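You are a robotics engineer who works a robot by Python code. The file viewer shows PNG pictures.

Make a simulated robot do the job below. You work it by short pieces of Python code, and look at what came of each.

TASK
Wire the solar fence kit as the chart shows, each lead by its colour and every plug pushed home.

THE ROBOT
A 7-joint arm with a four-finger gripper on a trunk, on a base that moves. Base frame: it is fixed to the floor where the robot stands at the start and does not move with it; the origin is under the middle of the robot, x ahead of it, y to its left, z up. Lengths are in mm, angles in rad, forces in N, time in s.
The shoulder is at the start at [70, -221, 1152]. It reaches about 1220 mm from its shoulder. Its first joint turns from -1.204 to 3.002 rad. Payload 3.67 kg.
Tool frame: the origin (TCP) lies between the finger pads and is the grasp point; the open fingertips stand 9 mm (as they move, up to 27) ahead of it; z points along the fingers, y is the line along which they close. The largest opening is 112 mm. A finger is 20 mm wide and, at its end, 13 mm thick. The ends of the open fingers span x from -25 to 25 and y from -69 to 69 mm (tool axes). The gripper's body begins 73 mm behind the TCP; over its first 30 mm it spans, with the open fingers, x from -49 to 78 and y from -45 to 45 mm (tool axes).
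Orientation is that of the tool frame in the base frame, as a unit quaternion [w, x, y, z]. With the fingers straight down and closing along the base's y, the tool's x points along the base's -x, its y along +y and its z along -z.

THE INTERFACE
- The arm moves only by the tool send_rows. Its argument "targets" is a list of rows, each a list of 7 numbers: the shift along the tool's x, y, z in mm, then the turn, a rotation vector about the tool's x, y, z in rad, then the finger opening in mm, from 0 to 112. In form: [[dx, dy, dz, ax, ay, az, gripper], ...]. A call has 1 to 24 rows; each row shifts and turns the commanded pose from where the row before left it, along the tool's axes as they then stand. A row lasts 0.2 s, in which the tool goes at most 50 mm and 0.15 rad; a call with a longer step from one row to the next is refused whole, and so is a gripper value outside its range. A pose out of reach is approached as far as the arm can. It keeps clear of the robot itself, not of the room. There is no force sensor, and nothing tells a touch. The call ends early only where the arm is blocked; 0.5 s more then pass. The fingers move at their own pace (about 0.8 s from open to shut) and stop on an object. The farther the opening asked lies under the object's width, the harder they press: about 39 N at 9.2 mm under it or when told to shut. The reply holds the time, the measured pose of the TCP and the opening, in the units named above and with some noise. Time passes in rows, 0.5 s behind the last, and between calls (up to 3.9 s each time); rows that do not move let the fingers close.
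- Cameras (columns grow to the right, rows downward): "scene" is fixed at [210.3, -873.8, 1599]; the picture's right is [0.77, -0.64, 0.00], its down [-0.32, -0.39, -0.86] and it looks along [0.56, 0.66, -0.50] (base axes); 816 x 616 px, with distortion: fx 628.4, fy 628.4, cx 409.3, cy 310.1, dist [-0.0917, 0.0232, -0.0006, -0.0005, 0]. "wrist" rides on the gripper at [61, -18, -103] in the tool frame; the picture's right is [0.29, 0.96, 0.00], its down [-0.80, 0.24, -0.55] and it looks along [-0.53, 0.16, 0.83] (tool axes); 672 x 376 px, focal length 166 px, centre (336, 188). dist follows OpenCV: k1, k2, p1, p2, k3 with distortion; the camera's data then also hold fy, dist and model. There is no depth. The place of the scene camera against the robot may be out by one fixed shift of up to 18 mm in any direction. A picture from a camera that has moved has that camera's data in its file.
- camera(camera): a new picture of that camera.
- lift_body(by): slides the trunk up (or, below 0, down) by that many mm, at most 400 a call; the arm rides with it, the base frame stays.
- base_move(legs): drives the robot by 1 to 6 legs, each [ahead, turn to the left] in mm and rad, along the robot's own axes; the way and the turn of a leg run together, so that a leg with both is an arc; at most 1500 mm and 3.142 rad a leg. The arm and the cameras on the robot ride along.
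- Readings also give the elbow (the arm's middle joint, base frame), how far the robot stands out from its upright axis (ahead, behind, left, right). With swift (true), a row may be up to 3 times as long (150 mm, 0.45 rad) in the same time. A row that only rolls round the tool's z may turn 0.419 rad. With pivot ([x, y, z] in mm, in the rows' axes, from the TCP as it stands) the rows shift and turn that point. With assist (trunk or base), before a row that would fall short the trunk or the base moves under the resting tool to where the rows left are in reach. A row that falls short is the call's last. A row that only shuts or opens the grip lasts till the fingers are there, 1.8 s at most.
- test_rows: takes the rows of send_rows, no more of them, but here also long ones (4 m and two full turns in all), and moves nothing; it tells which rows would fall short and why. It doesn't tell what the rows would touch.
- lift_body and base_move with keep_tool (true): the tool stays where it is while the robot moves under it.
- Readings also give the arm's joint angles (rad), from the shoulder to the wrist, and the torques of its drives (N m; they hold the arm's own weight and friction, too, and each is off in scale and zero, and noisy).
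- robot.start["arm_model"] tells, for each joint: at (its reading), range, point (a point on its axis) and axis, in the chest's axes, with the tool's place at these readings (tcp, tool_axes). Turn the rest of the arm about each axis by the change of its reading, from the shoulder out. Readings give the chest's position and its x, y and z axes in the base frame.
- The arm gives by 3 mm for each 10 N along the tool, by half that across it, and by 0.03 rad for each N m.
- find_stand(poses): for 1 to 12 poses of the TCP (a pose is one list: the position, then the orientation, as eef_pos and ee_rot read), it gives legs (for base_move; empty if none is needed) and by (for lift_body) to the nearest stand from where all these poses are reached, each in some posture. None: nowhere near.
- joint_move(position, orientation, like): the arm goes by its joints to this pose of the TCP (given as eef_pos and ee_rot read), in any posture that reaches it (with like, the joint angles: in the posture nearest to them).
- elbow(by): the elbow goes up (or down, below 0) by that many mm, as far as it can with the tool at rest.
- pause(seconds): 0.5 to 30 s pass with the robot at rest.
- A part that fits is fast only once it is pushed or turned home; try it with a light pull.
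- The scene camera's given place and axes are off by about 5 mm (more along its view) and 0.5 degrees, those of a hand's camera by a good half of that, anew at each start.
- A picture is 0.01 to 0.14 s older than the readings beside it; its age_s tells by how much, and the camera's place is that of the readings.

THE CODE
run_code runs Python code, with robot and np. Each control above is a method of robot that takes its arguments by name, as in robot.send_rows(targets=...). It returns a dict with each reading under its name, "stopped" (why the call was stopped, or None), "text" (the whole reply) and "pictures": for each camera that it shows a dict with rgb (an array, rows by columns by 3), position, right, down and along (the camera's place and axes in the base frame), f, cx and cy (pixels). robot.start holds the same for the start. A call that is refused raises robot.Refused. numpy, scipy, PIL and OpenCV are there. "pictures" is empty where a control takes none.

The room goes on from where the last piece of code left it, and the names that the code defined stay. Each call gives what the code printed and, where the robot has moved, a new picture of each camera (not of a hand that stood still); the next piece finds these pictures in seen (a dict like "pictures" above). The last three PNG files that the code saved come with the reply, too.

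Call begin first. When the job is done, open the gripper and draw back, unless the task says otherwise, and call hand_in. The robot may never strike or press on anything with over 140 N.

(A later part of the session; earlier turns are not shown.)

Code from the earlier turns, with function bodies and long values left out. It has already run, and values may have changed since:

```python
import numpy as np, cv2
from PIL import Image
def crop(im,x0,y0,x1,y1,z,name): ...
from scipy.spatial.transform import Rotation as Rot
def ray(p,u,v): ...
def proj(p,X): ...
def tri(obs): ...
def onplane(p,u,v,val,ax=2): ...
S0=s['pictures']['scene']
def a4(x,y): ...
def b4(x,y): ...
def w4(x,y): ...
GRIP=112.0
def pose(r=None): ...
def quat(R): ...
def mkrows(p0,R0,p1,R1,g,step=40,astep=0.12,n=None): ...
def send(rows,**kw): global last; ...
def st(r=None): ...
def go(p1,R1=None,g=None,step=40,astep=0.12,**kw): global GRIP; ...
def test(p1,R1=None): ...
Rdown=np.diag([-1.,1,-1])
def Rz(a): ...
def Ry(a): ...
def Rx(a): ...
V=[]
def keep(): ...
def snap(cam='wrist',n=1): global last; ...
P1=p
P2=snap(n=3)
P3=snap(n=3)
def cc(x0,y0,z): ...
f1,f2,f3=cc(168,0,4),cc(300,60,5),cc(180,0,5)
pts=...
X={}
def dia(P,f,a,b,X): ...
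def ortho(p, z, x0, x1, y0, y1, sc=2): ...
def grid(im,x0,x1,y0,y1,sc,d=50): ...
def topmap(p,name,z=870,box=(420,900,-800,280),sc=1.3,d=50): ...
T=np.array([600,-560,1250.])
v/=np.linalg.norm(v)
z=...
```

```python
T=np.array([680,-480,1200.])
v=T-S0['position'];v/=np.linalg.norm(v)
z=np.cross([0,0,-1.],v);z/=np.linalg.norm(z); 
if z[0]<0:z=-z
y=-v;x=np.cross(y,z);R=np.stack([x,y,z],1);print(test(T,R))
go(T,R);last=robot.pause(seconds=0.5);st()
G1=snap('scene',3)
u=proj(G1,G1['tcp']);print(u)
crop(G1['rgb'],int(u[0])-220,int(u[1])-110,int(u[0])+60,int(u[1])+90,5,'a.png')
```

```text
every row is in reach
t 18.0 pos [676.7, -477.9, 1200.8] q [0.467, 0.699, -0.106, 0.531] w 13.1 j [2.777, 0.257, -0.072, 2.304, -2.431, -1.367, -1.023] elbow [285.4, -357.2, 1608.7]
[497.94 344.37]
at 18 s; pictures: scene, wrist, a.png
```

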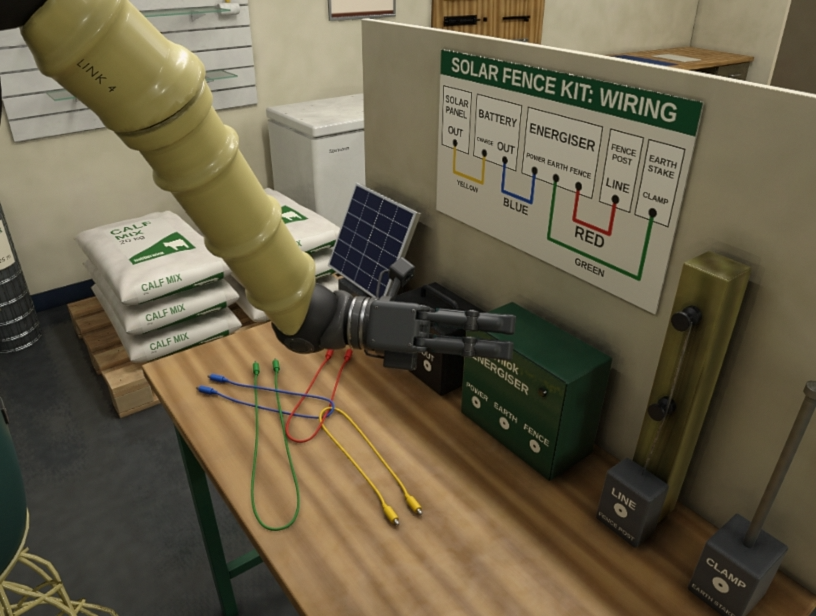

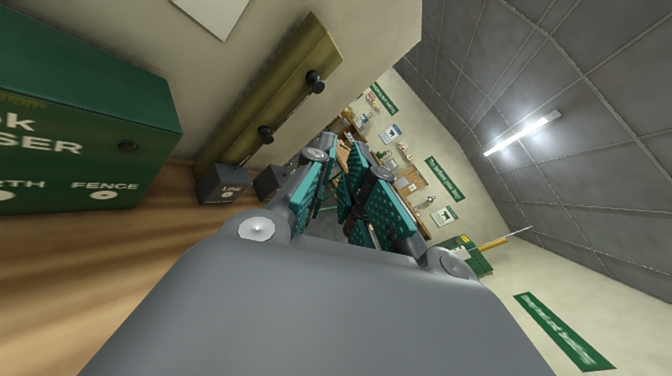

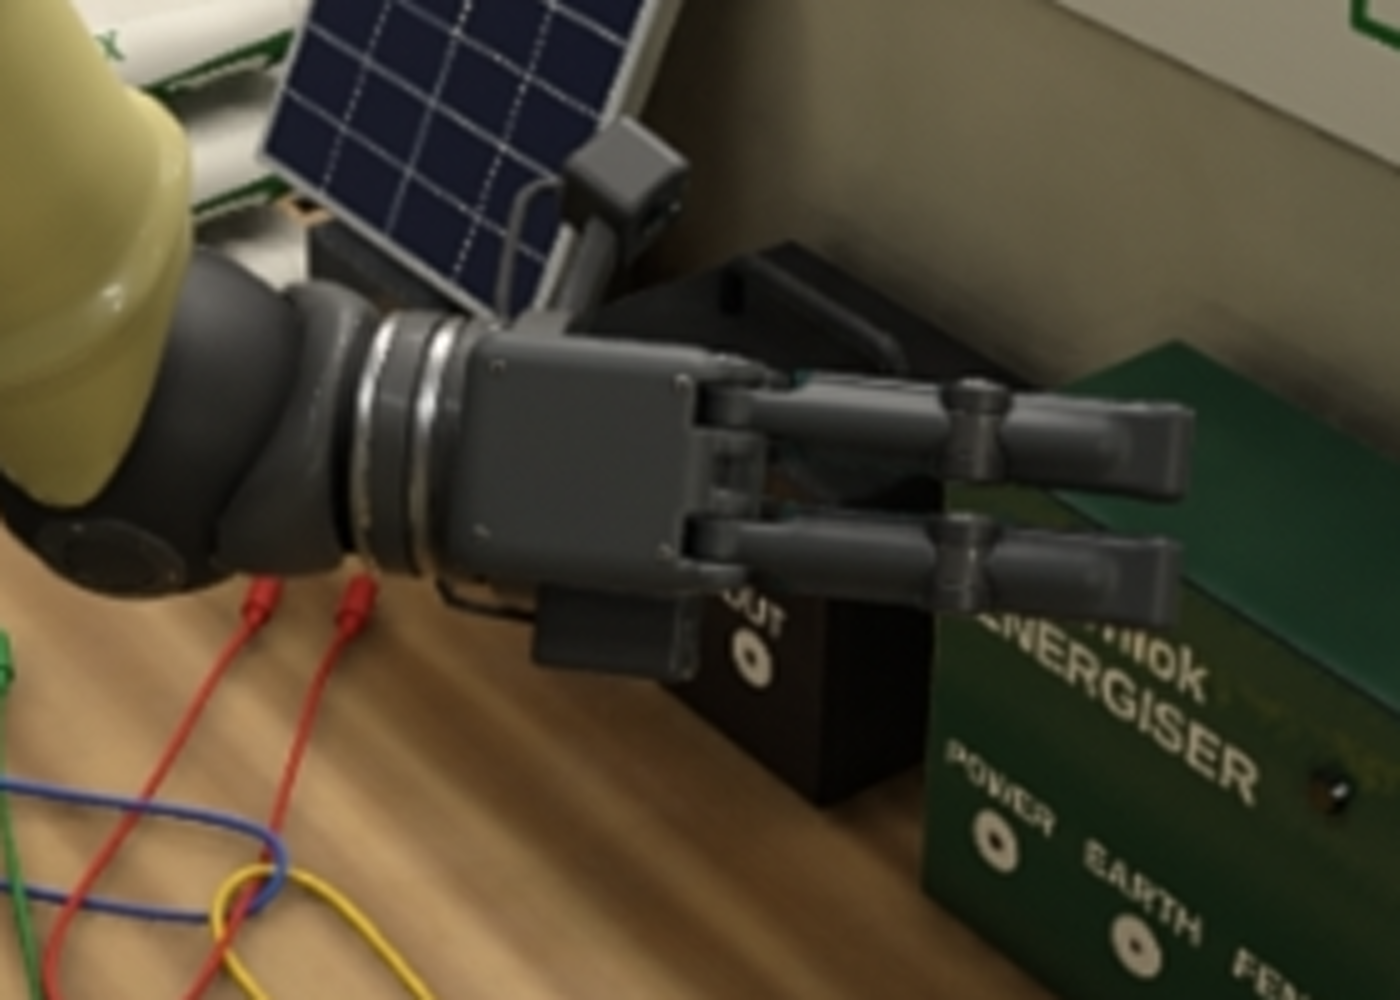

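```python
go([640,-380,1100],Rdown,g=112); st()
Rin=Rz(-3)@Rdown
go([745,-360,960],Rin); last=robot.pause(seconds=0.5); st()
for i in range(4):
    p=robot.camera(camera='wrist')['pictures']['wrist']; print(p['position'],p['along']*100,p['age_s'])
for i in range(4):
    last=robot.pause(seconds=0.5); p=robot.camera(camera='wrist')['pictures']['wrist']; print(last['eef_pos'],p['position'],p['position']-last['eef_pos'],p['along']*100)
```

```text
t 24.8 pos [637.0, -381.0, 1100.6] q [-0.003, -0.001, 1.0, -0.002] w 112.0 j [2.777, 0.785, 0.297, 1.969, -0.927, -1.176, 0.527] elbow [236.2, -582.6, 1491.4]
t 27.0 pos [748.5, -359.2, 959.1] q [-0.001, 0.026, 1.0, 0.001] w 112.0 j [2.398, 0.661, 0.37, 1.768, -0.948, -0.96, 0.564] elbow [377.1, -529.3, 1435.3]
[ 686.4 -372.6 1061.9] [ 53.89  13.37 -83.17] 0.033
[ 686.4 -372.6 1061.9] [ 53.89  13.37 -83.17] 0.033
[ 686.4 -372.6 1061.9] [ 53.89  13.37 -83.17] 0.033
[ 686.4 -372.6 1061.9] [ 53.89  13.37 -83.17] 0.033
[748.3, -359.4, 959.2] [ 686.2 -372.8 1062. ] [-62.1 -13.4 102.8] [ 53.9   13.37 -83.17]
[748.3, -359.4, 959.2] [ 686.2 -372.7 1062. ] [-62.1 -13.3 102.8] [ 53.89  13.36 -83.17]
[748.3, -359.3, 959.2] [ 686.2 -372.7 1062. ] [-62.1 -13.4 102.8] [ 53.89  13.36 -83.17]
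[748.3, -359.3, 959.2] [ 686.2 -372.7 1062. ] [-62.1 -13.4 102.8] [ 53.89  13.36 -83.17]
at 29 s; pictures: scene, wrist
```

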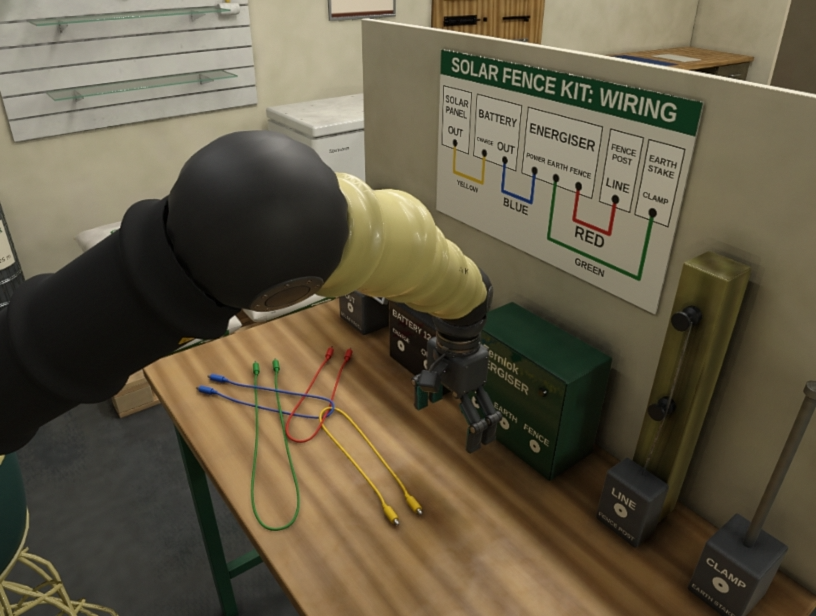

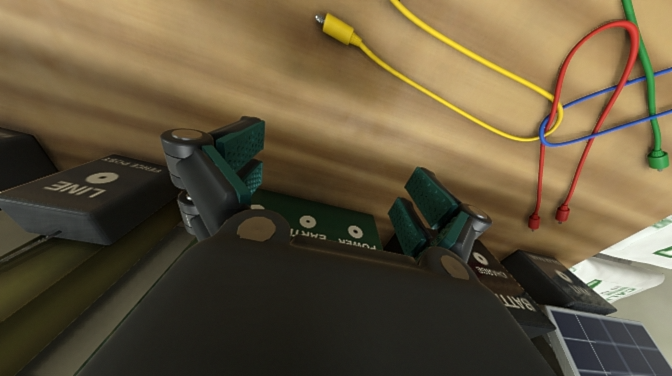

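```python
SV=[]
def rel(d,rv=(0,0,0),n=1,g=None):
    global GRIP
    if g is not None: GRIP=g
    return send([[*(np.array(d,float)/n).tolist(),*(np.array(rv,float)/n).tolist(),GRIP]]*n)
p0=snap();SV.append(p0)
for d in [(0,0,15),(0,0,15),(0,-35,0),(0,-35,0),(0,35,0),(0,35,0),(0,35,0),(0,35,0)]:
    rel(d);last=robot.pause(seconds=0.5);p=snap();SV.append(p)
    print(d,Rin.T@(p['tcp']-p0['tcp']),Rin.T@(p['position']-p0['position']),p['along']*100);p0=p
```

```text
(0, 0, 15) [ 0.65  0.87 16.  ] [-1.43 -0.53 15.6 ] [ 53.83  13.25 -83.23]
(0, 0, 15) [-0.39 -1.78 14.6 ] [ 0.82 -1.55 14.  ] [ 53.87  13.25 -83.2 ]
(0, -35, 0) [  0.09 -36.45  -2.3 ] [  0.71 -36.19   0.1 ] [ 53.92  13.42 -83.15]
(0, -35, 0) [  1.81 -34.24   0.9 ] [ -0.59 -36.02  -1.7 ] [ 53.89  13.13 -83.2 ]
(0, 35, 0) [-0.04 35.55  0.2 ] [ 1.02 36.7   1.4 ] [ 54.08  13.32 -83.05]
(0, 35, 0) [-0.98 36.8  -1.  ] [-1.17 36.91 -0.7 ] [ 53.85  13.21 -83.23]
(0, 35, 0) [ 0.1  34.34 -0.9 ] [ 1.89 34.25  0.5 ] [ 53.86  13.16 -83.22]
(0, 35, 0) [-0.25 35.26  0.5 ] [-1.31 36.12 -1.4 ] [ 53.82  13.14 -83.26]
at 41 s; pictures: scene, wrist
```

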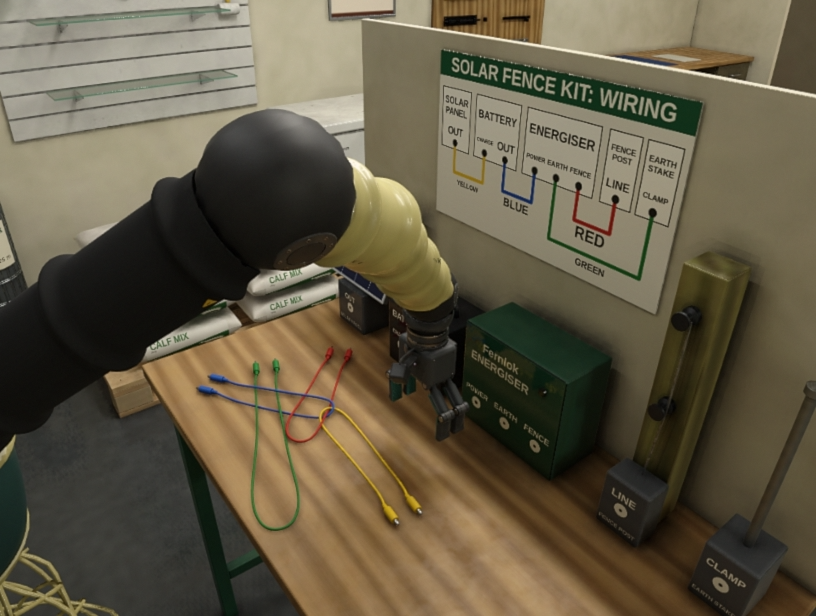

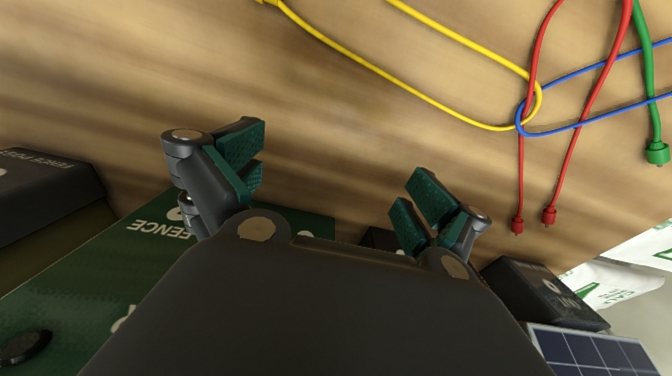

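```python
Rs=Rz(-3)@Ry(-30)@Rdown; print(Rs)
SV2=[]
for y in [-430,-520,-600,-680,-760]:
    go([765+0.05*(y+360),y,935],Rs); last=robot.pause(seconds=0.5); SV2.append(snap()); 
st()
def sheet(ims,name,cols=2,box=None,z=1):
    ims=[(p['rgb'] if isinstance(p,dict) else p) for p in ims]
    if box: ims=[i[box[1]:box[3],box[0]:box[2]] for i in ims]
    ims=[cv2.resize(np.ascontiguousarray(i),None,fx=z,fy=z,interpolation=cv2.INTER_CUBIC) for i in ims]
    while len(ims)%cols: ims.append(np.zeros_like(ims[0]))
    Image.fromarray(np.vstack([np.hstack(ims[i:i+cols]) for i in range(0,len(ims),cols)])).save(name)
sheet(SV2,'a.png')
```

```text
[[-0.86  0.05  0.5 ]
 [ 0.05  1.   -0.03]
 [-0.5   0.   -0.87]]
t 50.6 pos [745.0, -759.4, 936.7] q [0.26, 0.024, 0.965, -0.009] w 112.0 j [2.712, 1.136, -0.019, 1.573, -1.21, -0.597, 0.089] elbow [196.2, -694.6, 1335.1]
at 51 s; pictures: scene, wrist, a.png
```

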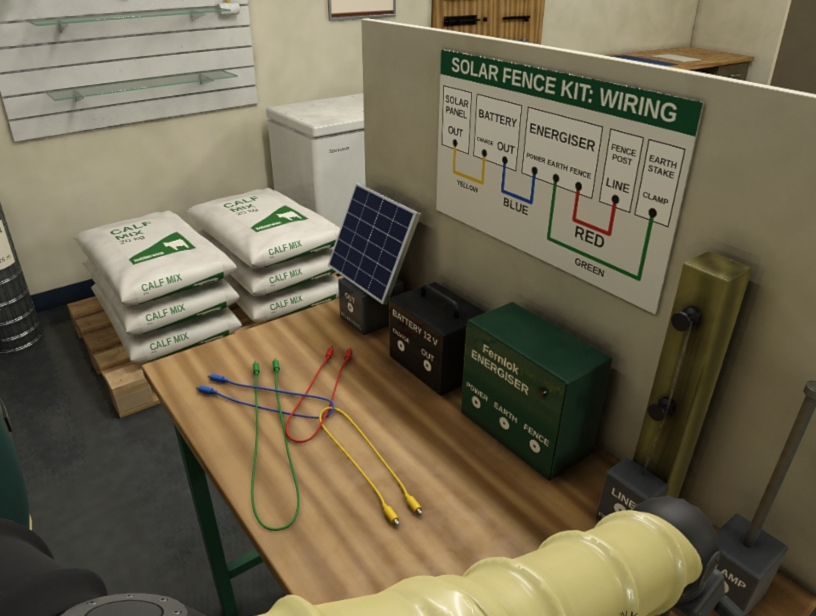

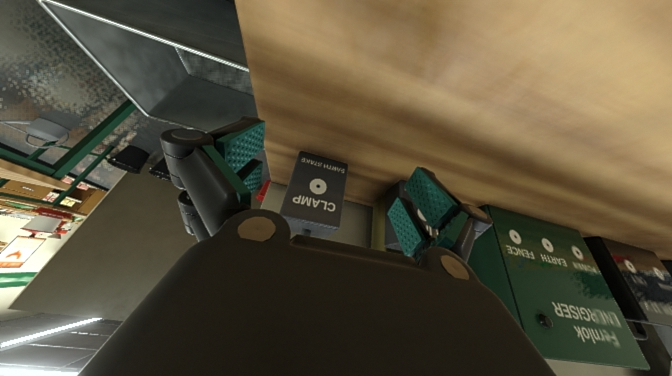

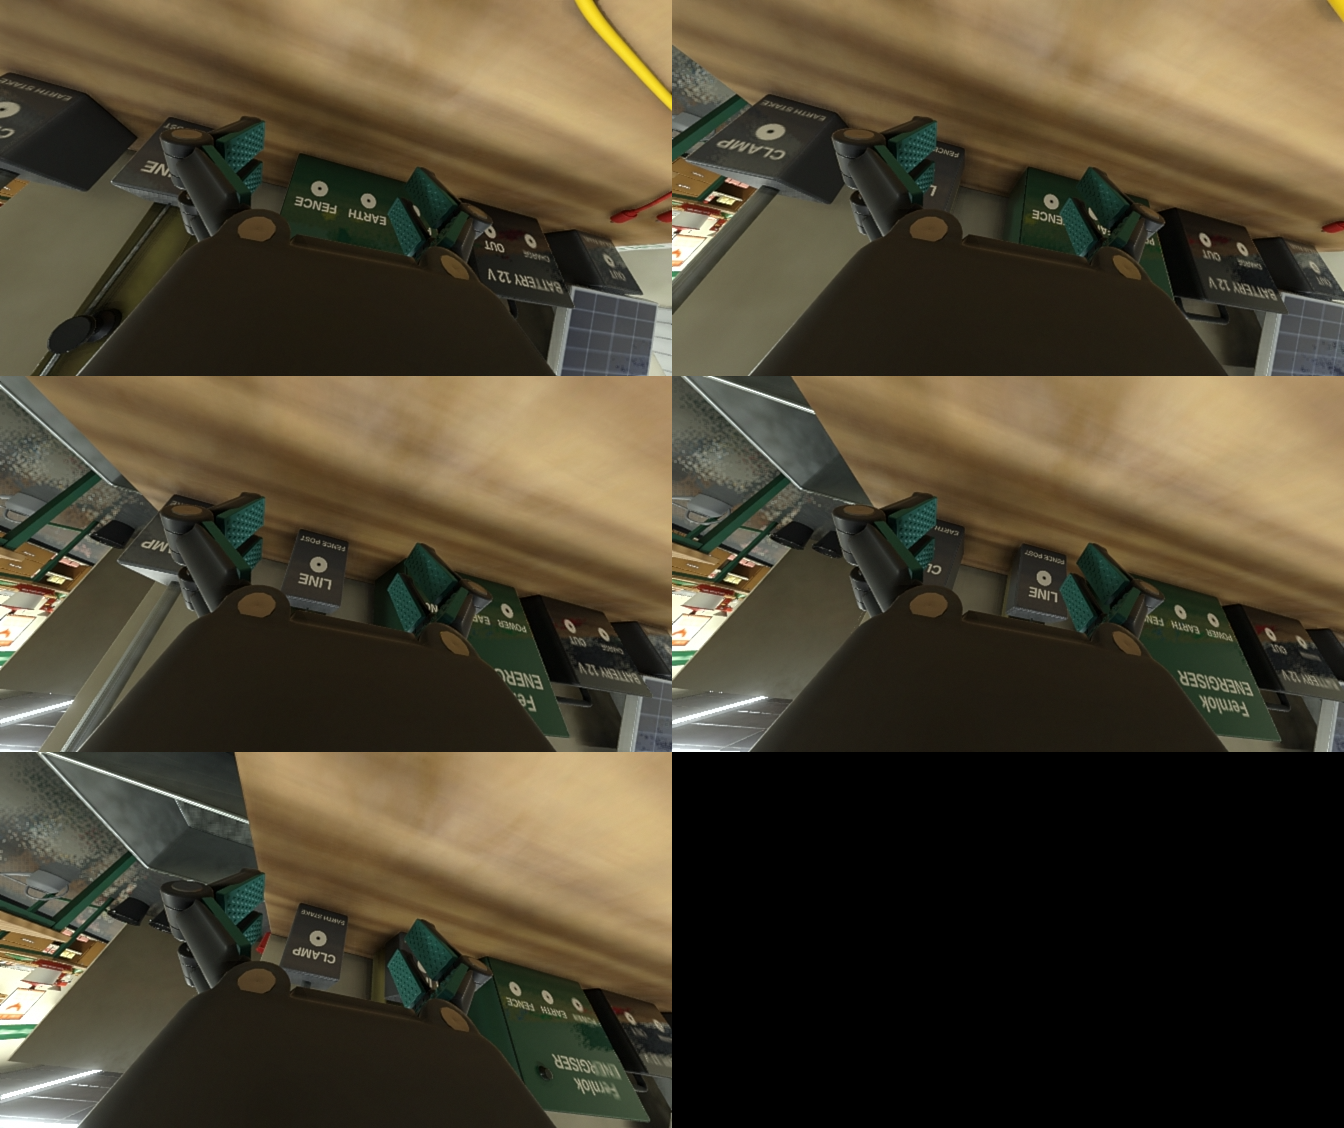

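```python
for y in [-360,-290,-210,-130,-55,30,110]:
    go([765+0.05*(y+360),y,935],Rs); last=robot.pause(seconds=0.5); SV2.append(snap()); 
st()
sheet(SV2[5:],'a.png')
```

```text
t 63.2 pos [787.4, 110.0, 935.4] q [0.26, 0.025, 0.965, -0.006] w 112.0 j [2.26, -0.044, 0.667, 1.758, -1.539, -0.674, 1.749] elbow [490.7, -175.6, 1459.0]
at 63 s; pictures: scene, wrist, a.png
```

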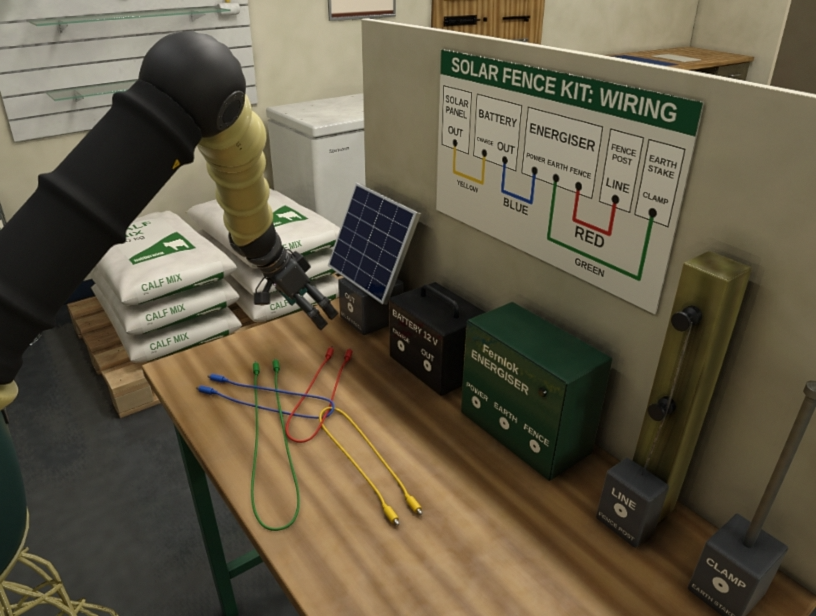

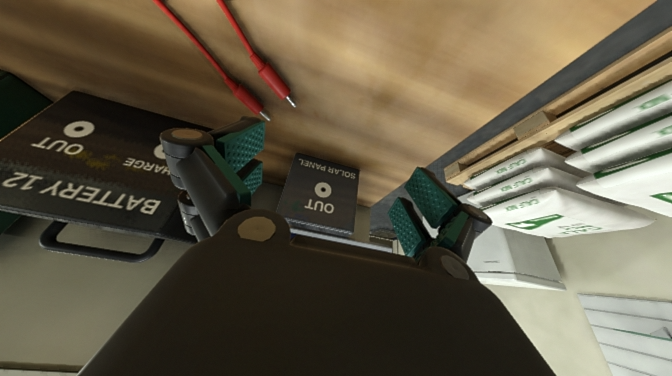

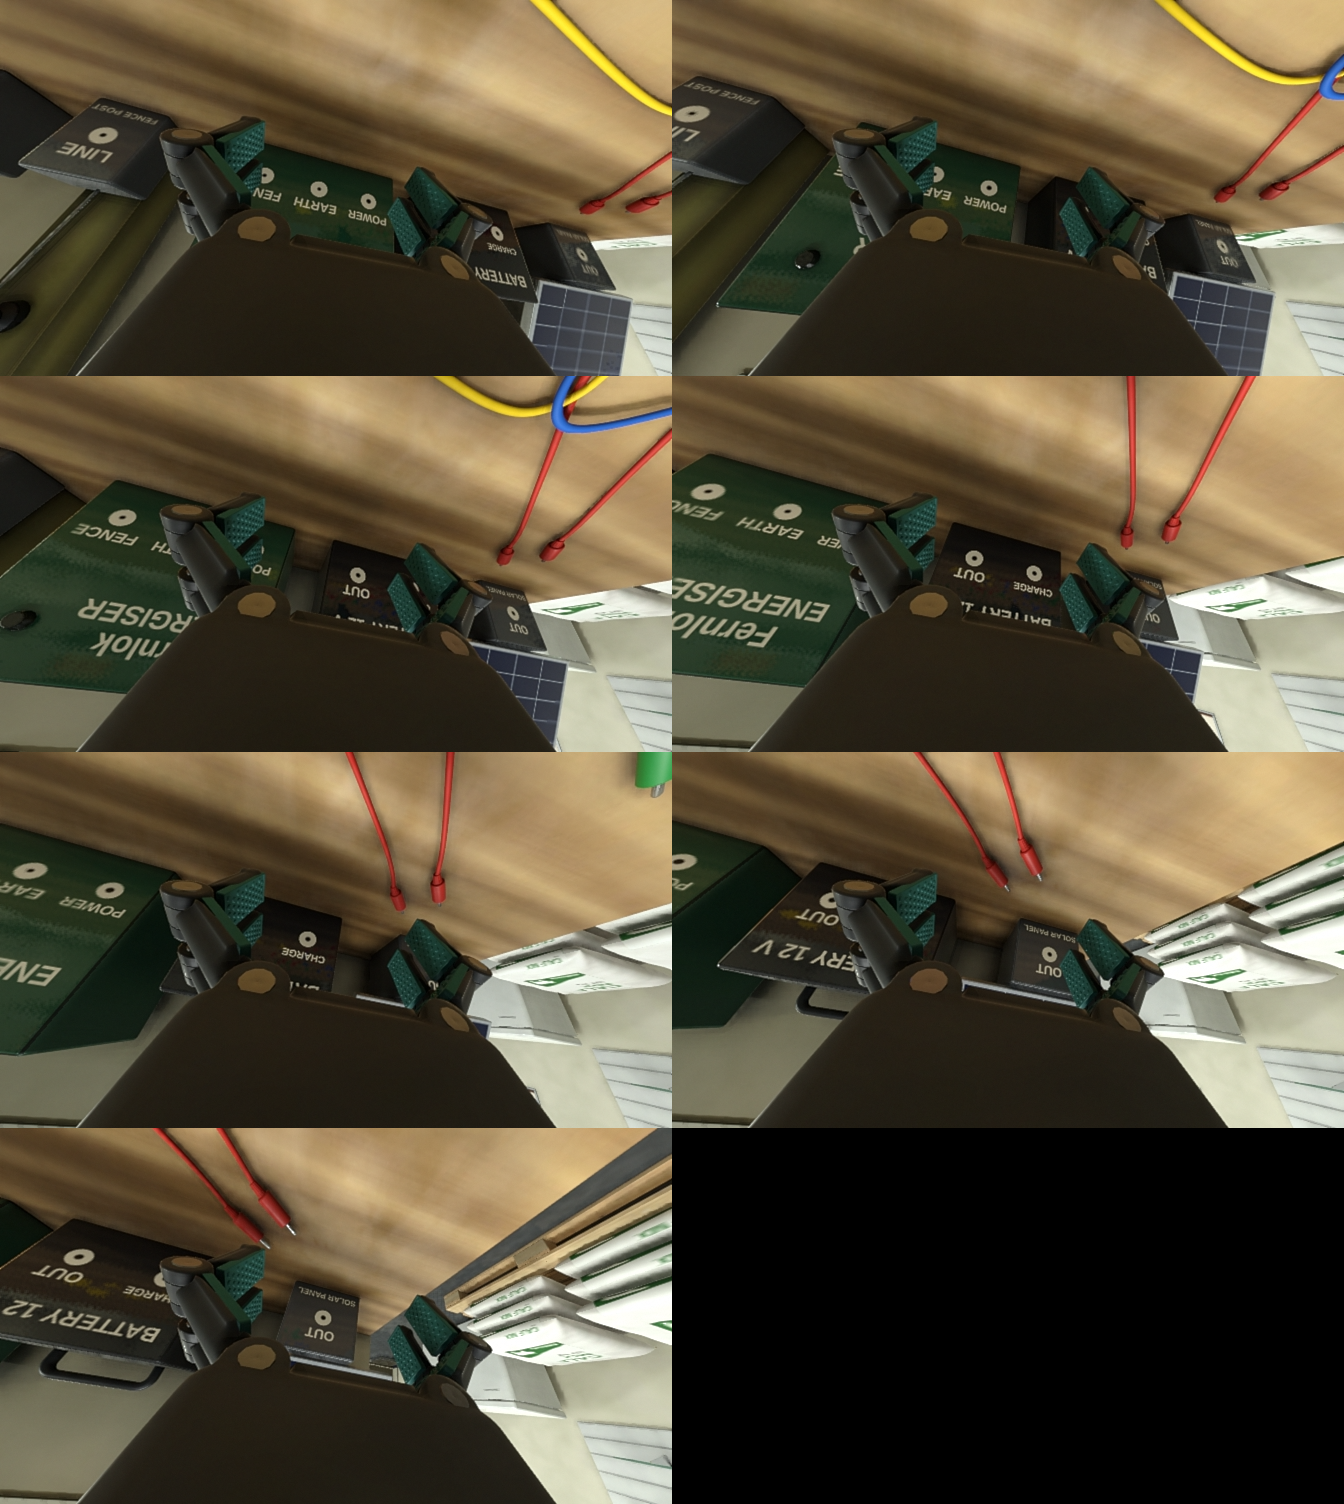

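```python
YAW=-3.0
def faceaxes(yaw=None):
    yaw=YAW if yaw is None else yaw
    R=Rz(yaw);return R[:,0],R[:,1],R[:,2]
def facepatch(p,S,h=25,sc=4,hv=None):
    n,e1,e2=faceaxes();hv=hv or h
    a=np.arange(h,-h,-1/sc)-.5/sc;b=np.arange(hv,-hv,-1/sc)-.5/sc
    A,B=np.meshgrid(a,b);P=S+A.ravel()[:,None]*e1+B.ravel()[:,None]*e2
    uv=proj(p,P).reshape(*A.shape,2).astype(np.float32)
    return cv2.remap(p['rgb'],uv[...,0],uv[...,1],cv2.INTER_CUBIC)
from scipy.optimize import least_squares
from scipy.ndimage import map_coordinates
def findring(p,S,h=32,sc=4,r0=11.5):
    n,e1,e2=faceaxes()
    im=facepatch(p,S,h,sc).astype(np.float32).min(2)
    k=int((r0+4)*sc);yy,xx=np.mgrid[-k:k+1,-k:k+1];rr=np.hypot(xx,yy)/sc
    T=((rr<r0)&(rr>3.3)).astype(np.float32);T=cv2.GaussianBlur(T,(0,0),3)
    m=cv2.matchTemplate(im,T,cv2.TM_CCOEFF_NORMED);_,sc0,_,loc=cv2.minMaxLoc(m)
    c=np.array(loc,float)+k
    th=np.linspace(0,2*np.pi,72,endpoint=False);rs=np.arange(r0-3.5,r0+3.5,.1)
    for it in range(2):
        prof=map_coordinates(im,[c[1]+np.outer(np.sin(th),rs)*sc,c[0]+np.outer(np.cos(th),rs)*sc],order=1)
        hi=np.median(prof[:,:8]);lo=np.median(prof[:,-8:]);mid=(hi+lo)/2
        re=rs[np.argmax(prof<mid,1)]
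        pts=c+np.stack([np.cos(th),np.sin(th)],1)*re[:,None]*sc
        f=least_squares(lambda q:np.hypot(*(pts-q[:2]).T)/sc-q[2],[*c,r0],loss='cauchy',f_scale=.3);c=f.x[:2]
    Xs=S+e1*(h-(c[0]+.5)/sc)+e2*(h-(c[1]+.5)/sc)
    return proj(p,Xs),sc0,f.x[2],np.median(abs(f.fun)),Xs
guess={'solar':[(11,323,190),(10,378,203)],'charge':[(9,307,187),(8,362,196)],'out':[(8,303,182),(7,358,199)],'power':[(6,317,188),(5,368,201)],'earth':[(5,319,189),(0,368,200)],'fence':[(0,319,188),(1,379,201)],'line':[(2,318,188),(3,371,201)],'clamp':[(4,318,186),(1,98,132)]}
SOCK={};OBS={}
for k,g in guess.items():
    S,e=tri([(SV2[i],u,v) for i,u,v in g])
    for it in range(2):
        obs=[]
        for p in SV2:
            uv=proj(p,S)
            if not(15<uv[0]<657 and 15<uv[1]<360) or np.linalg.norm(S-p['position'])>420: continue
            uv,q,r,res,_=findring(p,S)
            if q>.8 and res<.4: obs.append((p,*uv,r))
        S,e=tri([o[:3] for o in obs])
    SOCK[k]=S;OBS[k]=obs;print(k,S,e,np.array([o[3] for o in obs]))
A=np.array(list(SOCK.values()));print(np.degrees(np.arctan(np.polyfit(A[:,1],A[:,0],1)[0])), A[:,0]-np.polyval(np.polyfit(A[:,1],A[:,0],1),A[:,1]))
```

```text
solar [883.56 106.48 897.31] [0.67 0.79 0.65] [11.31 11.29 11.31]
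charge [873.68 -81.08 897.65] [0.87 0.57 0.3 ] [11.35 11.67 11.55]
out [ 868.96 -164.53  896.89] [1.02 0.06 0.67 0.23 0.92] [11.36 11.52 11.56 10.95 11.24]
power [ 860.85 -302.01  897.78] [1.12 0.68 1.   0.67] [11.25 11.3  11.25 11.13]
earth [ 857.33 -372.28  897.32] [0.23 0.77 0.66 0.62 0.63] [11.34 11.27 11.3  11.23 11.18]
fence [ 854.11 -442.09  896.99] [0.4  0.3  1.82 0.8  0.98] [11.38 11.36 11.26 11.29 11.22]
line [ 845.18 -611.43  896.72] [0.7  0.46 0.16 1.28] [11.39 11.33 11.21 11.27]
clamp [ 836.93 -771.72  897.05] [0.74 0.74] [11.26 11.34]
3.049139858118229 [ 0.24  0.36  0.08 -0.71 -0.49  0.02  0.11  0.4 ]
at 63 s; pictures: none, as the robot has not moved
```

```python
YAW=-3.05
c1=np.polyfit(A[:,1],A[:,0],1)
for k in SOCK: SOCK[k]=np.array([np.polyval(c1,SOCK[k][1]),SOCK[k][1],897.2])
spx={'solar':b4(72,329),'charge':a4(924,102),'out':a4(1030,182),'power':b4(375,556),'earth':b4(442,607),'fence':b4(515,662),'line':b4(721,816),'clamp':b4(962,995)}
def adj(p,q):
    p=dict(p);R=Rot.from_rotvec(q[3:]).as_matrix();p['position']=S0['position']+q[:3]
    for k in('right','down','along'):p[k]=R@S0[k]
    return p
P3d=[SOCK[k] for k in spx]+[np.array([610.4,-373.5,854])];U=[spx[k] for k in spx]+[a4(885,778)]
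def fitS():
    f=least_squares(lambda q:np.r_[(proj(adj(S0,q),P3d)-U).ravel()/.4,q[:3]/15,q[3:]/.01],np.zeros(6));return f
f=fitS();QS=f.x;print(QS*[1,1,1,1e3,1e3,1e3],f.fun[:-6]*.4)
for i,k in enumerate(spx):
    uv,q,r,res,_=findring(adj(S0,QS),SOCK[k]);U[i]=uv;print(k,q,r,res)
f=fitS();QS=f.x;print(QS*[1,1,1,1e3,1e3,1e3],f.fun[:-6]*.4)
SC=adj(S0,QS)
im=facepatch(SC,SOCK['earth']+[2,40,80],h=520,sc=1.4,hv=160)
for zz in range(850,1130,25):
    r=int((977.2+160-zz)*1.4);cv2.line(im,(0,r),(im.shape[1],r),(255,255,255),1) if zz%50==0 else None;cv2.putText(im,str(zz),(2,r),0,.4,(255,255,0),1)
Image.fromarray(im).save('a.png')
# solar panel corners
print('panel low right',tri([(SC,*b4(152,319)),(SV2[5],538,282),(SV2[6],1173-672,271)]))
print('panel low left',tri([(SC,*b4(21,232)),(SV2[5],633,300),(SV2[6],1275-672,288)]))
topmap(SC,'b.png',z=851)
```

```text
[ -5.09  -5.95  -4.17 -12.25  -5.81  -5.31] [ 0.02 -0.09  0.16  0.03 -0.12 -0.25 -0.01  0.25  0.28  0.14  0.32  0.03  0.17 -0.12 -0.24 -0.24 -0.5   0.27]
solar 0.9555713534355164 11.20251316353372 0.17391676515949062
charge 0.9704738855361938 11.317190774299666 0.17990064433911268
out 0.9737915992736816 11.423277181707943 0.0837871590488346
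power 0.9801430702209473 11.208495589543274 0.10418419476258745
earth 0.9779500961303711 11.311508145866867 0.11252365985091028
fence 0.9816113710403442 11.36185073970317 0.09907262892178892
line 0.9838902950286865 11.304005399212588 0.11101612081504086
clamp 0.9860560297966003 11.293198325669119 0.09208158988164694
[ -5.79  -5.9   -3.71 -12.75  -6.5   -5.33] [-0.16 -0.18  0.21  0.08  0.08 -0.07  0.17  0.07  0.26  0.15  0.23  0.07 -0.02 -0.11 -0.14 -0.27 -0.54  0.29]
panel low right (array([889.75,  -4.69, 955.26]), array([0.36, 3.05, 2.76]))
panel low left (array([896.27, 205.12, 953.1 ]), array([1.03, 4.73, 5.49]))
at 63 s; pictures: a.png, b.png
```

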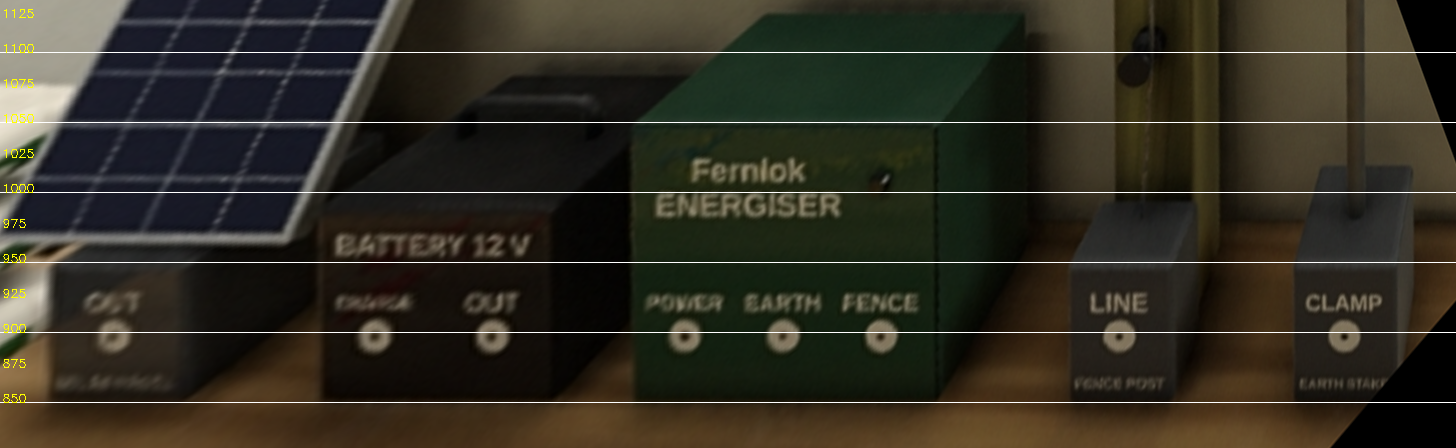

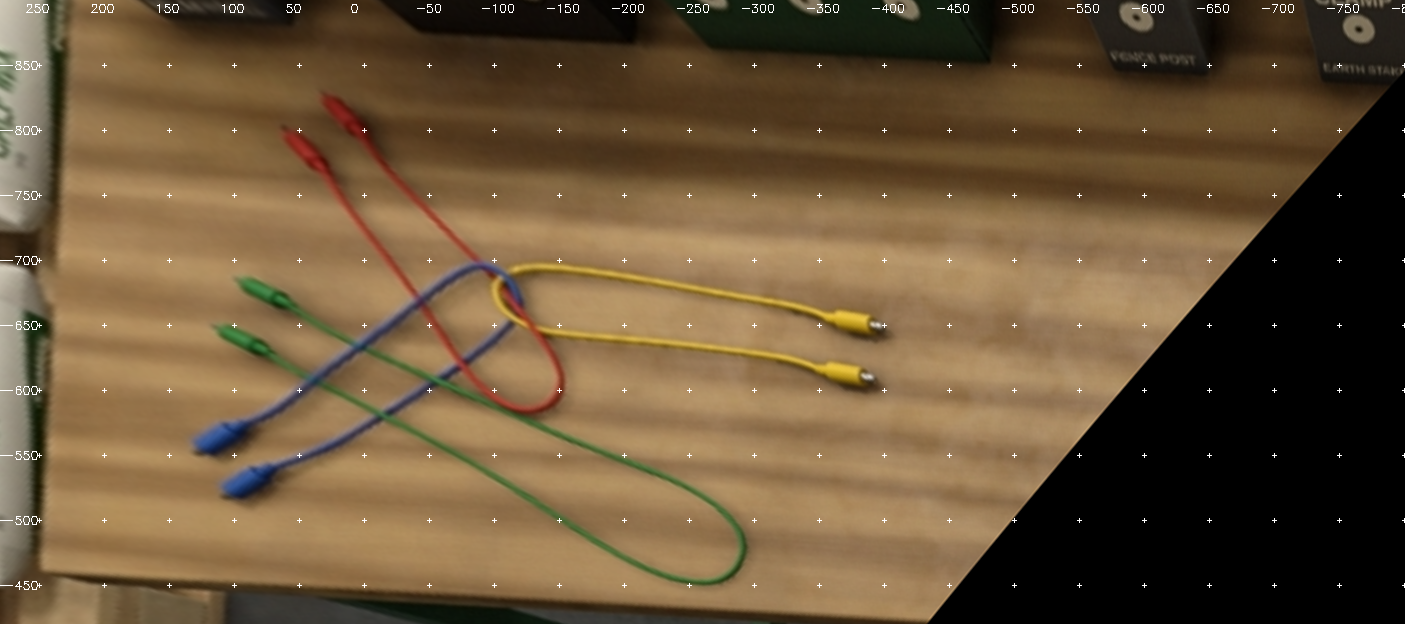

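```python
Ws=[p for p in V if p['f']<200]
cp=np.mean([p['R'].T@(p['position']-p['tcp']) for p in Ws],0)
cR=np.mean([p['R'].T@np.stack([p['right'],p['down'],p['along']],1) for p in Ws],0)
u_,_,v_=np.linalg.svd(cR);cR=u_@v_
print(cp,cR*100)
CT={'position':cp,'right':cR[:,0],'down':cR[:,1],'along':cR[:,2],'f':165.6,'cx':336.,'cy':188.}
im=SV2[2]['rgb'];z=6;x0,y0=220,100
c=cv2.resize(np.ascontiguousarray(P1['rgb'][y0:250,x0:450]),None,fx=z,fy=z,interpolation=cv2.INTER_CUBIC)
c=(255*(c/255.)**.6).astype(np.uint8)
for y in(-56,56):
    for x in(25,5,-5,-25):
        u=proj(CT,[x,y,9]);print(x,y,u);cv2.circle(c,(int((u[0]-x0+.5)*z),int((u[1]-y0+.5)*z)),4,(255,0,0),1)
Image.fromarray(c).save('a.png')
```

```text
[  60.31  -17.85 -102.64] [[ 28.76 -79.7  -53.11]
 [ 95.77  23.94  15.95]
 [  0.01 -55.46  83.21]]
25 -56 [262.76 120.7 ]
5 -56 [261.26 149.57]
-5 -56 [260.61 162.11]
-25 -56 [259.46 184.17]
25 56 [417.28 166.41]
5 56 [403.73 187.81]
-5 56 [397.73 197.29]
-25 56 [387.01 214.23]
at 63 s; pictures: a.png
```

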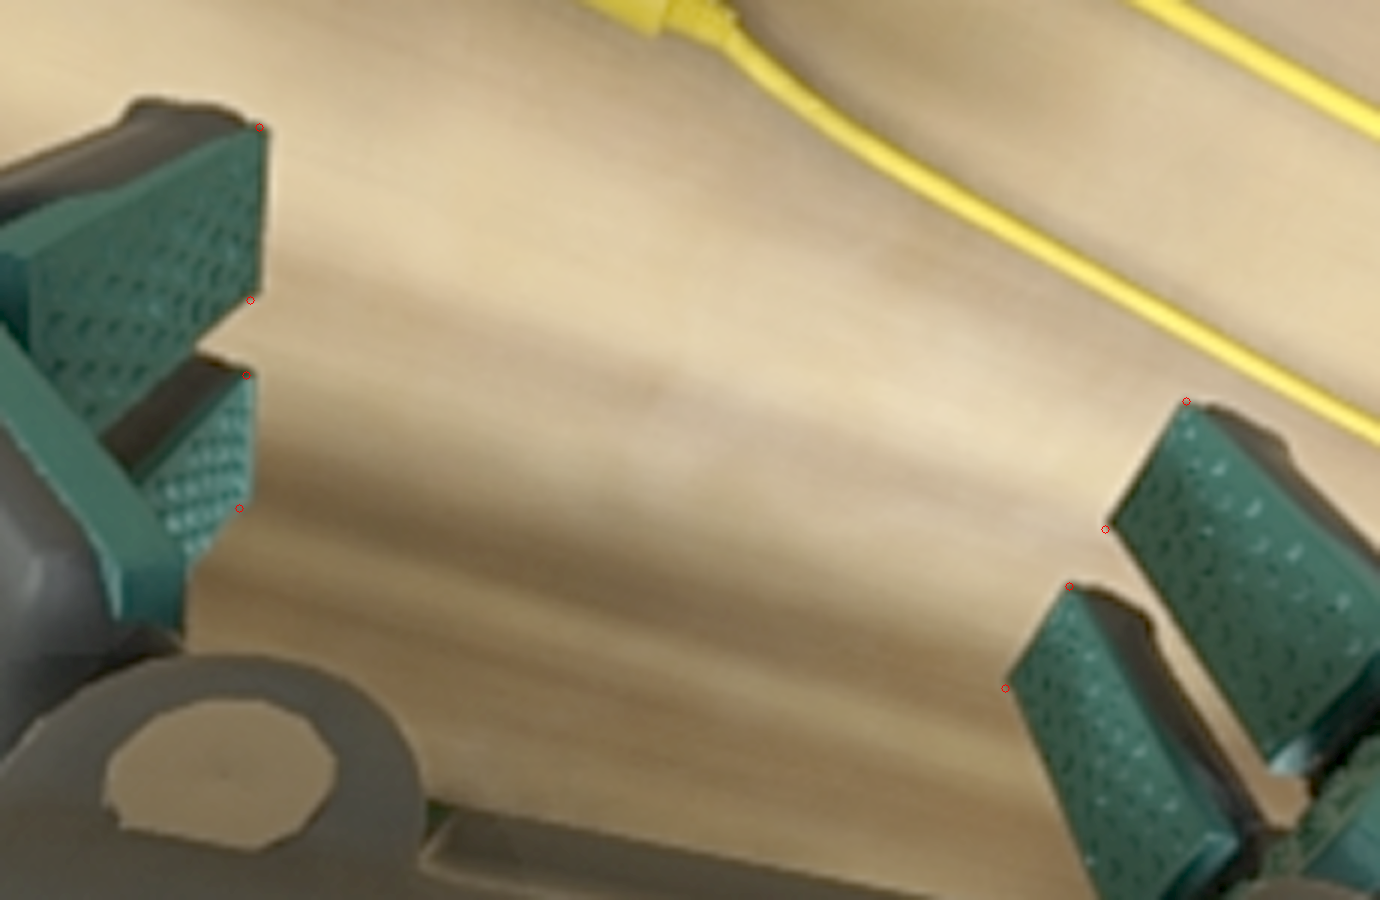

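```python
go([740,60,1000],Rin); go([720,-480,930],Rin); 
FT={}
for g in (40,28,13):
    rel((0,0,0),g=g,n=3); last=robot.pause(seconds=0.5); FT[g]=snap(); print(last['width'])
ims=[]
for g in FT:
    z=6;x0,y0=295,115
    c=cv2.resize(np.ascontiguousarray(FT[g]['rgb'][y0:245,x0:385]),None,fx=z,fy=z,interpolation=cv2.INTER_CUBIC)
    c=(255*(c/255.)**.6).astype(np.uint8)
    for y in(-g/2,g/2):
        for x in(25,5,-5,-25):
            for zz,col in((27,(255,0,0)),(22,(0,0,255))):
                u=proj(CT,[x,y,zz]);cv2.circle(c,(int((u[0]-x0+.5)*z),int((u[1]-y0+.5)*z)),3,col,1)
    ims.append(c)
sheet(ims,'a.png',cols=3)
```

```text
39.6
27.4
12.3
at 74 s; pictures: scene, wrist, a.png
```

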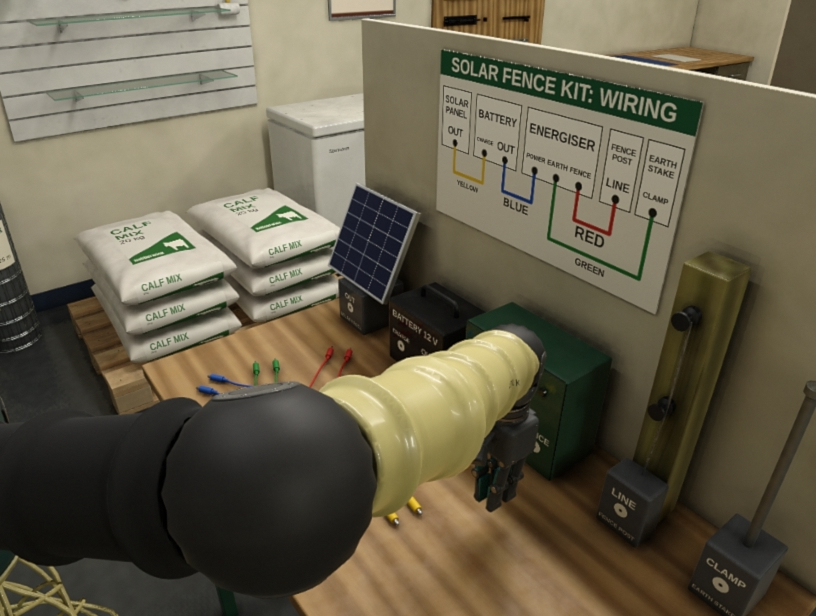

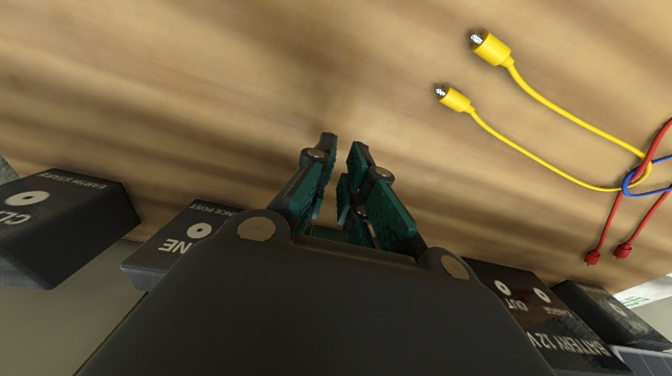

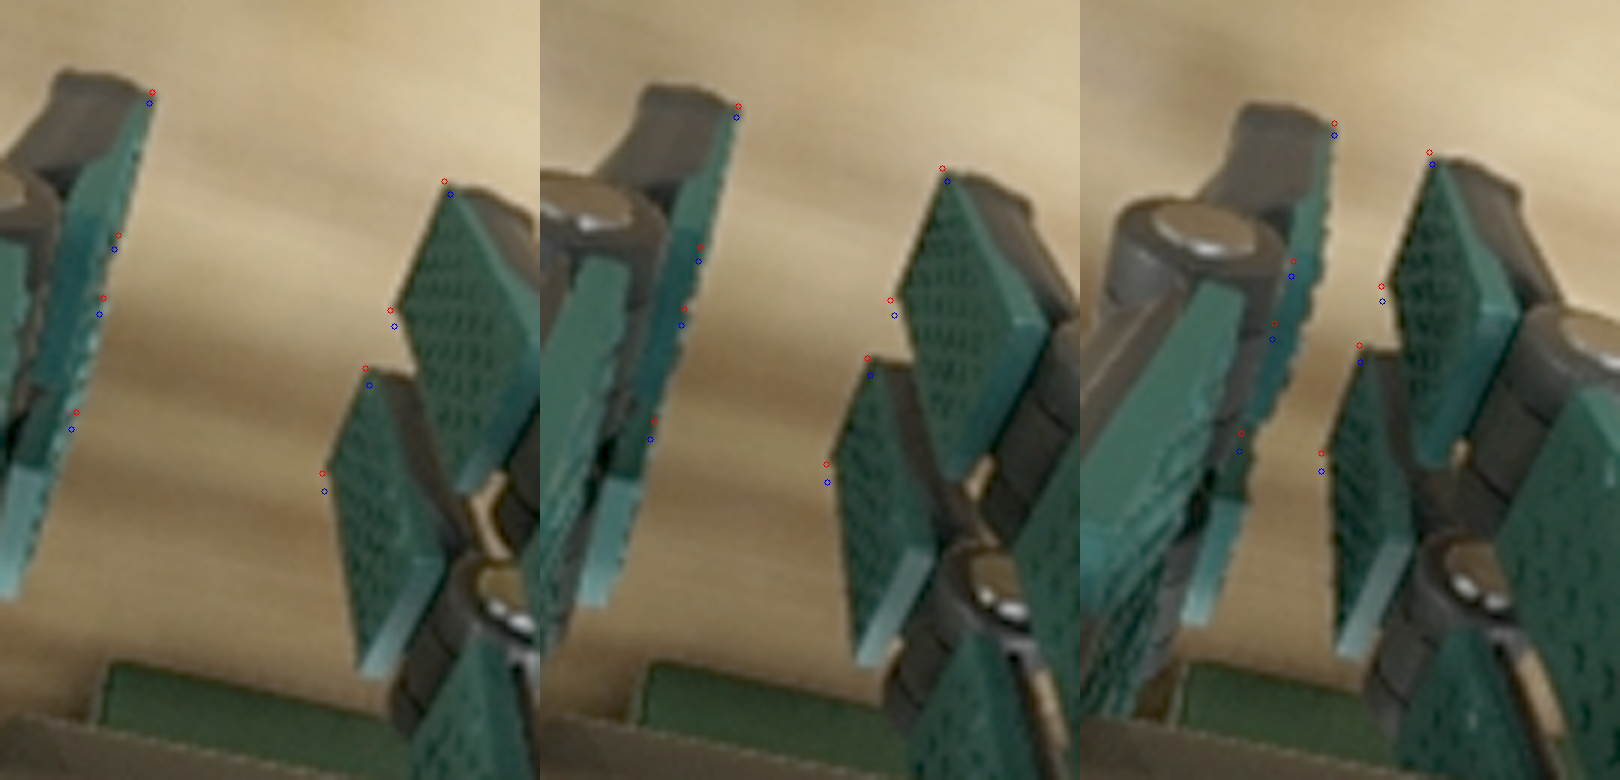

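```python
go([720,-480,882],Rin,g=28,step=20); last=robot.pause(seconds=0.5)
for i in range(8):
    p=snap();print(i,last['eef_pos'],(p['position']-Rin@cp).round(1),last['joint torques'])
    if i<7: rel((0,0,1.5)); last=robot.pause(seconds=0.5)
rel((0,0,-20))
```

```text
0 [719.6, -479.1, 883.5] [ 719.9 -479.   884. ] [31.11, -24.7, 11.61, -5.96, 0.02, -0.06, 0.05]
1 [719.9, -478.6, 882.4] [ 720.3 -479.3  882.4] [31.31, -25.06, 11.85, -6.02, 0.07, -0.05, 0.08]
2 [719.0, -479.6, 882.4] [ 720.  -479.7  881.3] [31.27, -24.69, 11.65, -6.05, 0.03, -0.05, 0.09]
3 [719.9, -480.2, 879.4] [ 719.4 -480.5  880.6] [31.3, -24.35, 11.66, -6.48, 0.02, -0.06, 0.07]
4 [720.0, -478.9, 879.2] [ 719.1 -479.7  877.8] [31.32, -23.97, 11.46, -6.14, 0.05, -0.04, 0.08]
5 [719.0, -479.8, 877.7] [ 720.4 -480.5  878.3] [30.13, -24.22, 10.82, -5.15, 0.05, -0.12, 0.16]
6 [719.1, -479.7, 877.6] [ 720.4 -480.4  878.4] [28.76, -23.77, 10.66, -5.43, 0.0, 0.7, 0.05]
7 [719.1, -479.7, 877.6] [ 720.3 -480.4  878.3] [25.67, -23.57, 8.88, -3.65, 0.35, 0.11, 0.05]
at 84 s; pictures: scene, wrist
```

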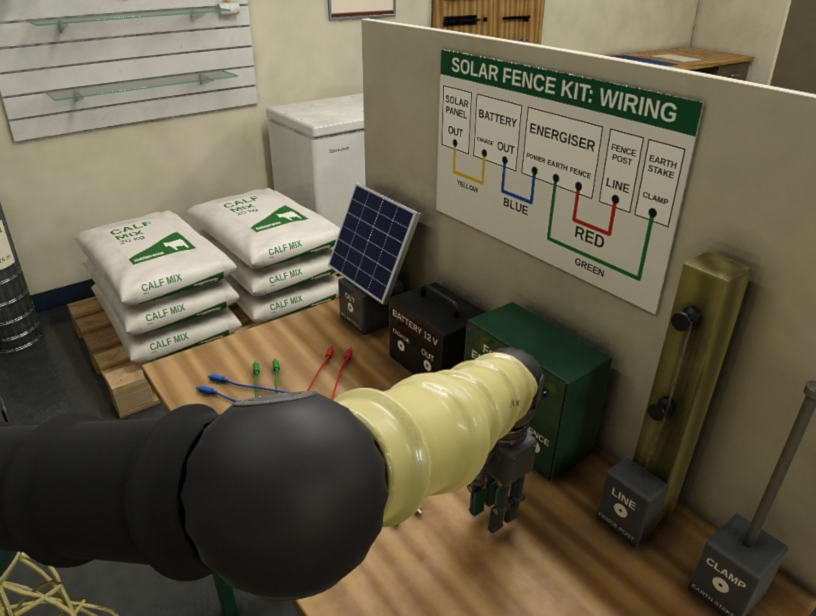

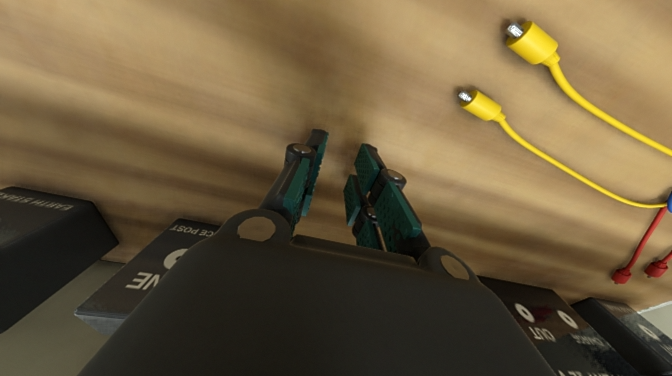

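```python
from scipy.optimize import minimize
def softmask(rgb,col):
    r,g,b=[rgb[...,i].astype(np.float32) for i in range(3)];m=np.maximum(np.maximum(r,g),b)+12
    if col=='red': v=((r-g)/m-.22)/.35
    elif col=='green': v=((g-r)/m+.18)/.55
    elif col=='blue': v=((b-r)/m+.35)/.85
    else: v=((g-b)/m-.36)/.28
    return np.clip(v,0,1)
TH=np.linspace(0,2*np.pi,24,endpoint=False)
def axis_of(yaw,pitch=0):
    y,p=np.radians([yaw,pitch]);return np.array([np.cos(y)*np.cos(p),np.sin(y)*np.cos(p),np.sin(p)])
def cylpts(F,a,s0,r0,s1,r1):
    e1=np.cross([0,0,1.],a);e1/=np.linalg.norm(e1);e2=np.cross(a,e1);c=np.outer(np.cos(TH),e1)+np.outer(np.sin(TH),e2)
    return np.vstack([F+a*s0+r0*c,F+a*s1+r1*c])
PARTS={'body':(0,6.5,-25,6.5),'boot':(-25,4.3,-35,2.9),'pin':(0,2.6,9.5,2.2)}
def hull(p,F,a,part):
    return cv2.convexHull(proj(p,cylpts(F,a,*PARTS[part])).astype(np.float32))[:,0]
def render(p,F,a,box,parts,ss=6):
    im=np.zeros(((box[3]-box[1])*ss,(box[2]-box[0])*ss),np.uint8)
    for part in parts:
        h=((hull(p,F,a,part)-box[:2]+.5)*ss-.5)*16
        cv2.fillConvexPoly(im,h.round().astype(np.int32),255,cv2.LINE_AA,4)
    return cv2.GaussianBlur(cv2.resize(im,None,fx=1/ss,fy=1/ss,interpolation=cv2.INTER_AREA).astype(np.float32)/255,(0,0),.7)
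def overlay(p,F,a,z=8,hw=45,extra=None):
    u=proj(p,F-a*12);x0=int(np.clip(u[0]-hw,0,p['rgb'].shape[1]-2*hw));y0=int(np.clip(u[1]-hw,0,p['rgb'].shape[0]-2*hw))
    c=cv2.resize(np.ascontiguousarray(p['rgb'][y0:y0+2*hw,x0:x0+2*hw]),None,fx=z,fy=z,interpolation=cv2.INTER_CUBIC)
    for part in PARTS:
        h=((hull(p,F,a,part)-[x0,y0]+.5)*z-.5).round().astype(np.int32);cv2.polylines(c,[h],True,(255,255,255),1,cv2.LINE_AA)
    return c
def fitplug(ps,col,F0,yaw0,z=854.0,free=False,search=14):
    if isinstance(ps,dict): ps=[ps]
    F0=np.array([F0[0],F0[1],z]);D=[]
    for p in ps:
        u=proj(p,F0-axis_of(yaw0)*15).astype(int);H,W=p['rgb'].shape[:2]
        box=np.array([max(0,u[0]-45),max(0,u[1]-45),min(W,u[0]+45),min(H,u[1]+45)])
        D.append((p,box,softmask(p['rgb'][box[1]:box[3],box[0]:box[2]],col)))
    def un(q): return np.array([q[0],q[1],q[3] if len(q)>3 else z]),axis_of(q[2],q[4] if len(q)>4 else 0)
    def cost(q,ss=6):
        F,a=un(q);c=0
        for p,box,m in D:
            r=render(p,F,a,box,('body','boot'),ss);c+=np.sum(r*r-2*r*m)
        return c
    best=min(([F0[0]+dx,F0[1]+dy,yaw0] for dx in np.arange(-search,search+1,3.5) for dy in np.arange(-search,search+1,3.5)),key=lambda q:cost(q,2))
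    q=np.array(best+([z,0] if free else []),float)
    for sz in(3,1):
        q=minimize(cost,q,method='Nelder-Mead',options={'initial_simplex':np.vstack([q,q+np.diag([sz,sz,3*sz,sz,2*sz][:len(q)])]),'xatol':.03,'fatol':.02}).x
    return q,un(q)
def Rtool(yaw,t=0,roll=0): return Rz(yaw)@Rx(roll)@Ry(-t)@Rdown
go([720,-400,960],Rin); go([760,0,960],Rtool(38),g=70); go([762,22,925]); last=robot.pause(seconds=0.5); st()
p=snap(); q,(F,a)=fitplug(p,'red',(798,53),40); print(q)
Image.fromarray(overlay(p,F,a)).save('a.png')
```

```text
t 90.1 pos [760.8, 22.2, 925.5] q [0.0, -0.328, 0.945, 0.0] w 70.1 j [2.044, 0.29, 0.908, 1.653, -1.1, -1.07, 0.415] elbow [529.6, -343.0, 1359.8]
[789.24  49.54  42.23]
at 90 s; pictures: scene, wrist, a.png
```

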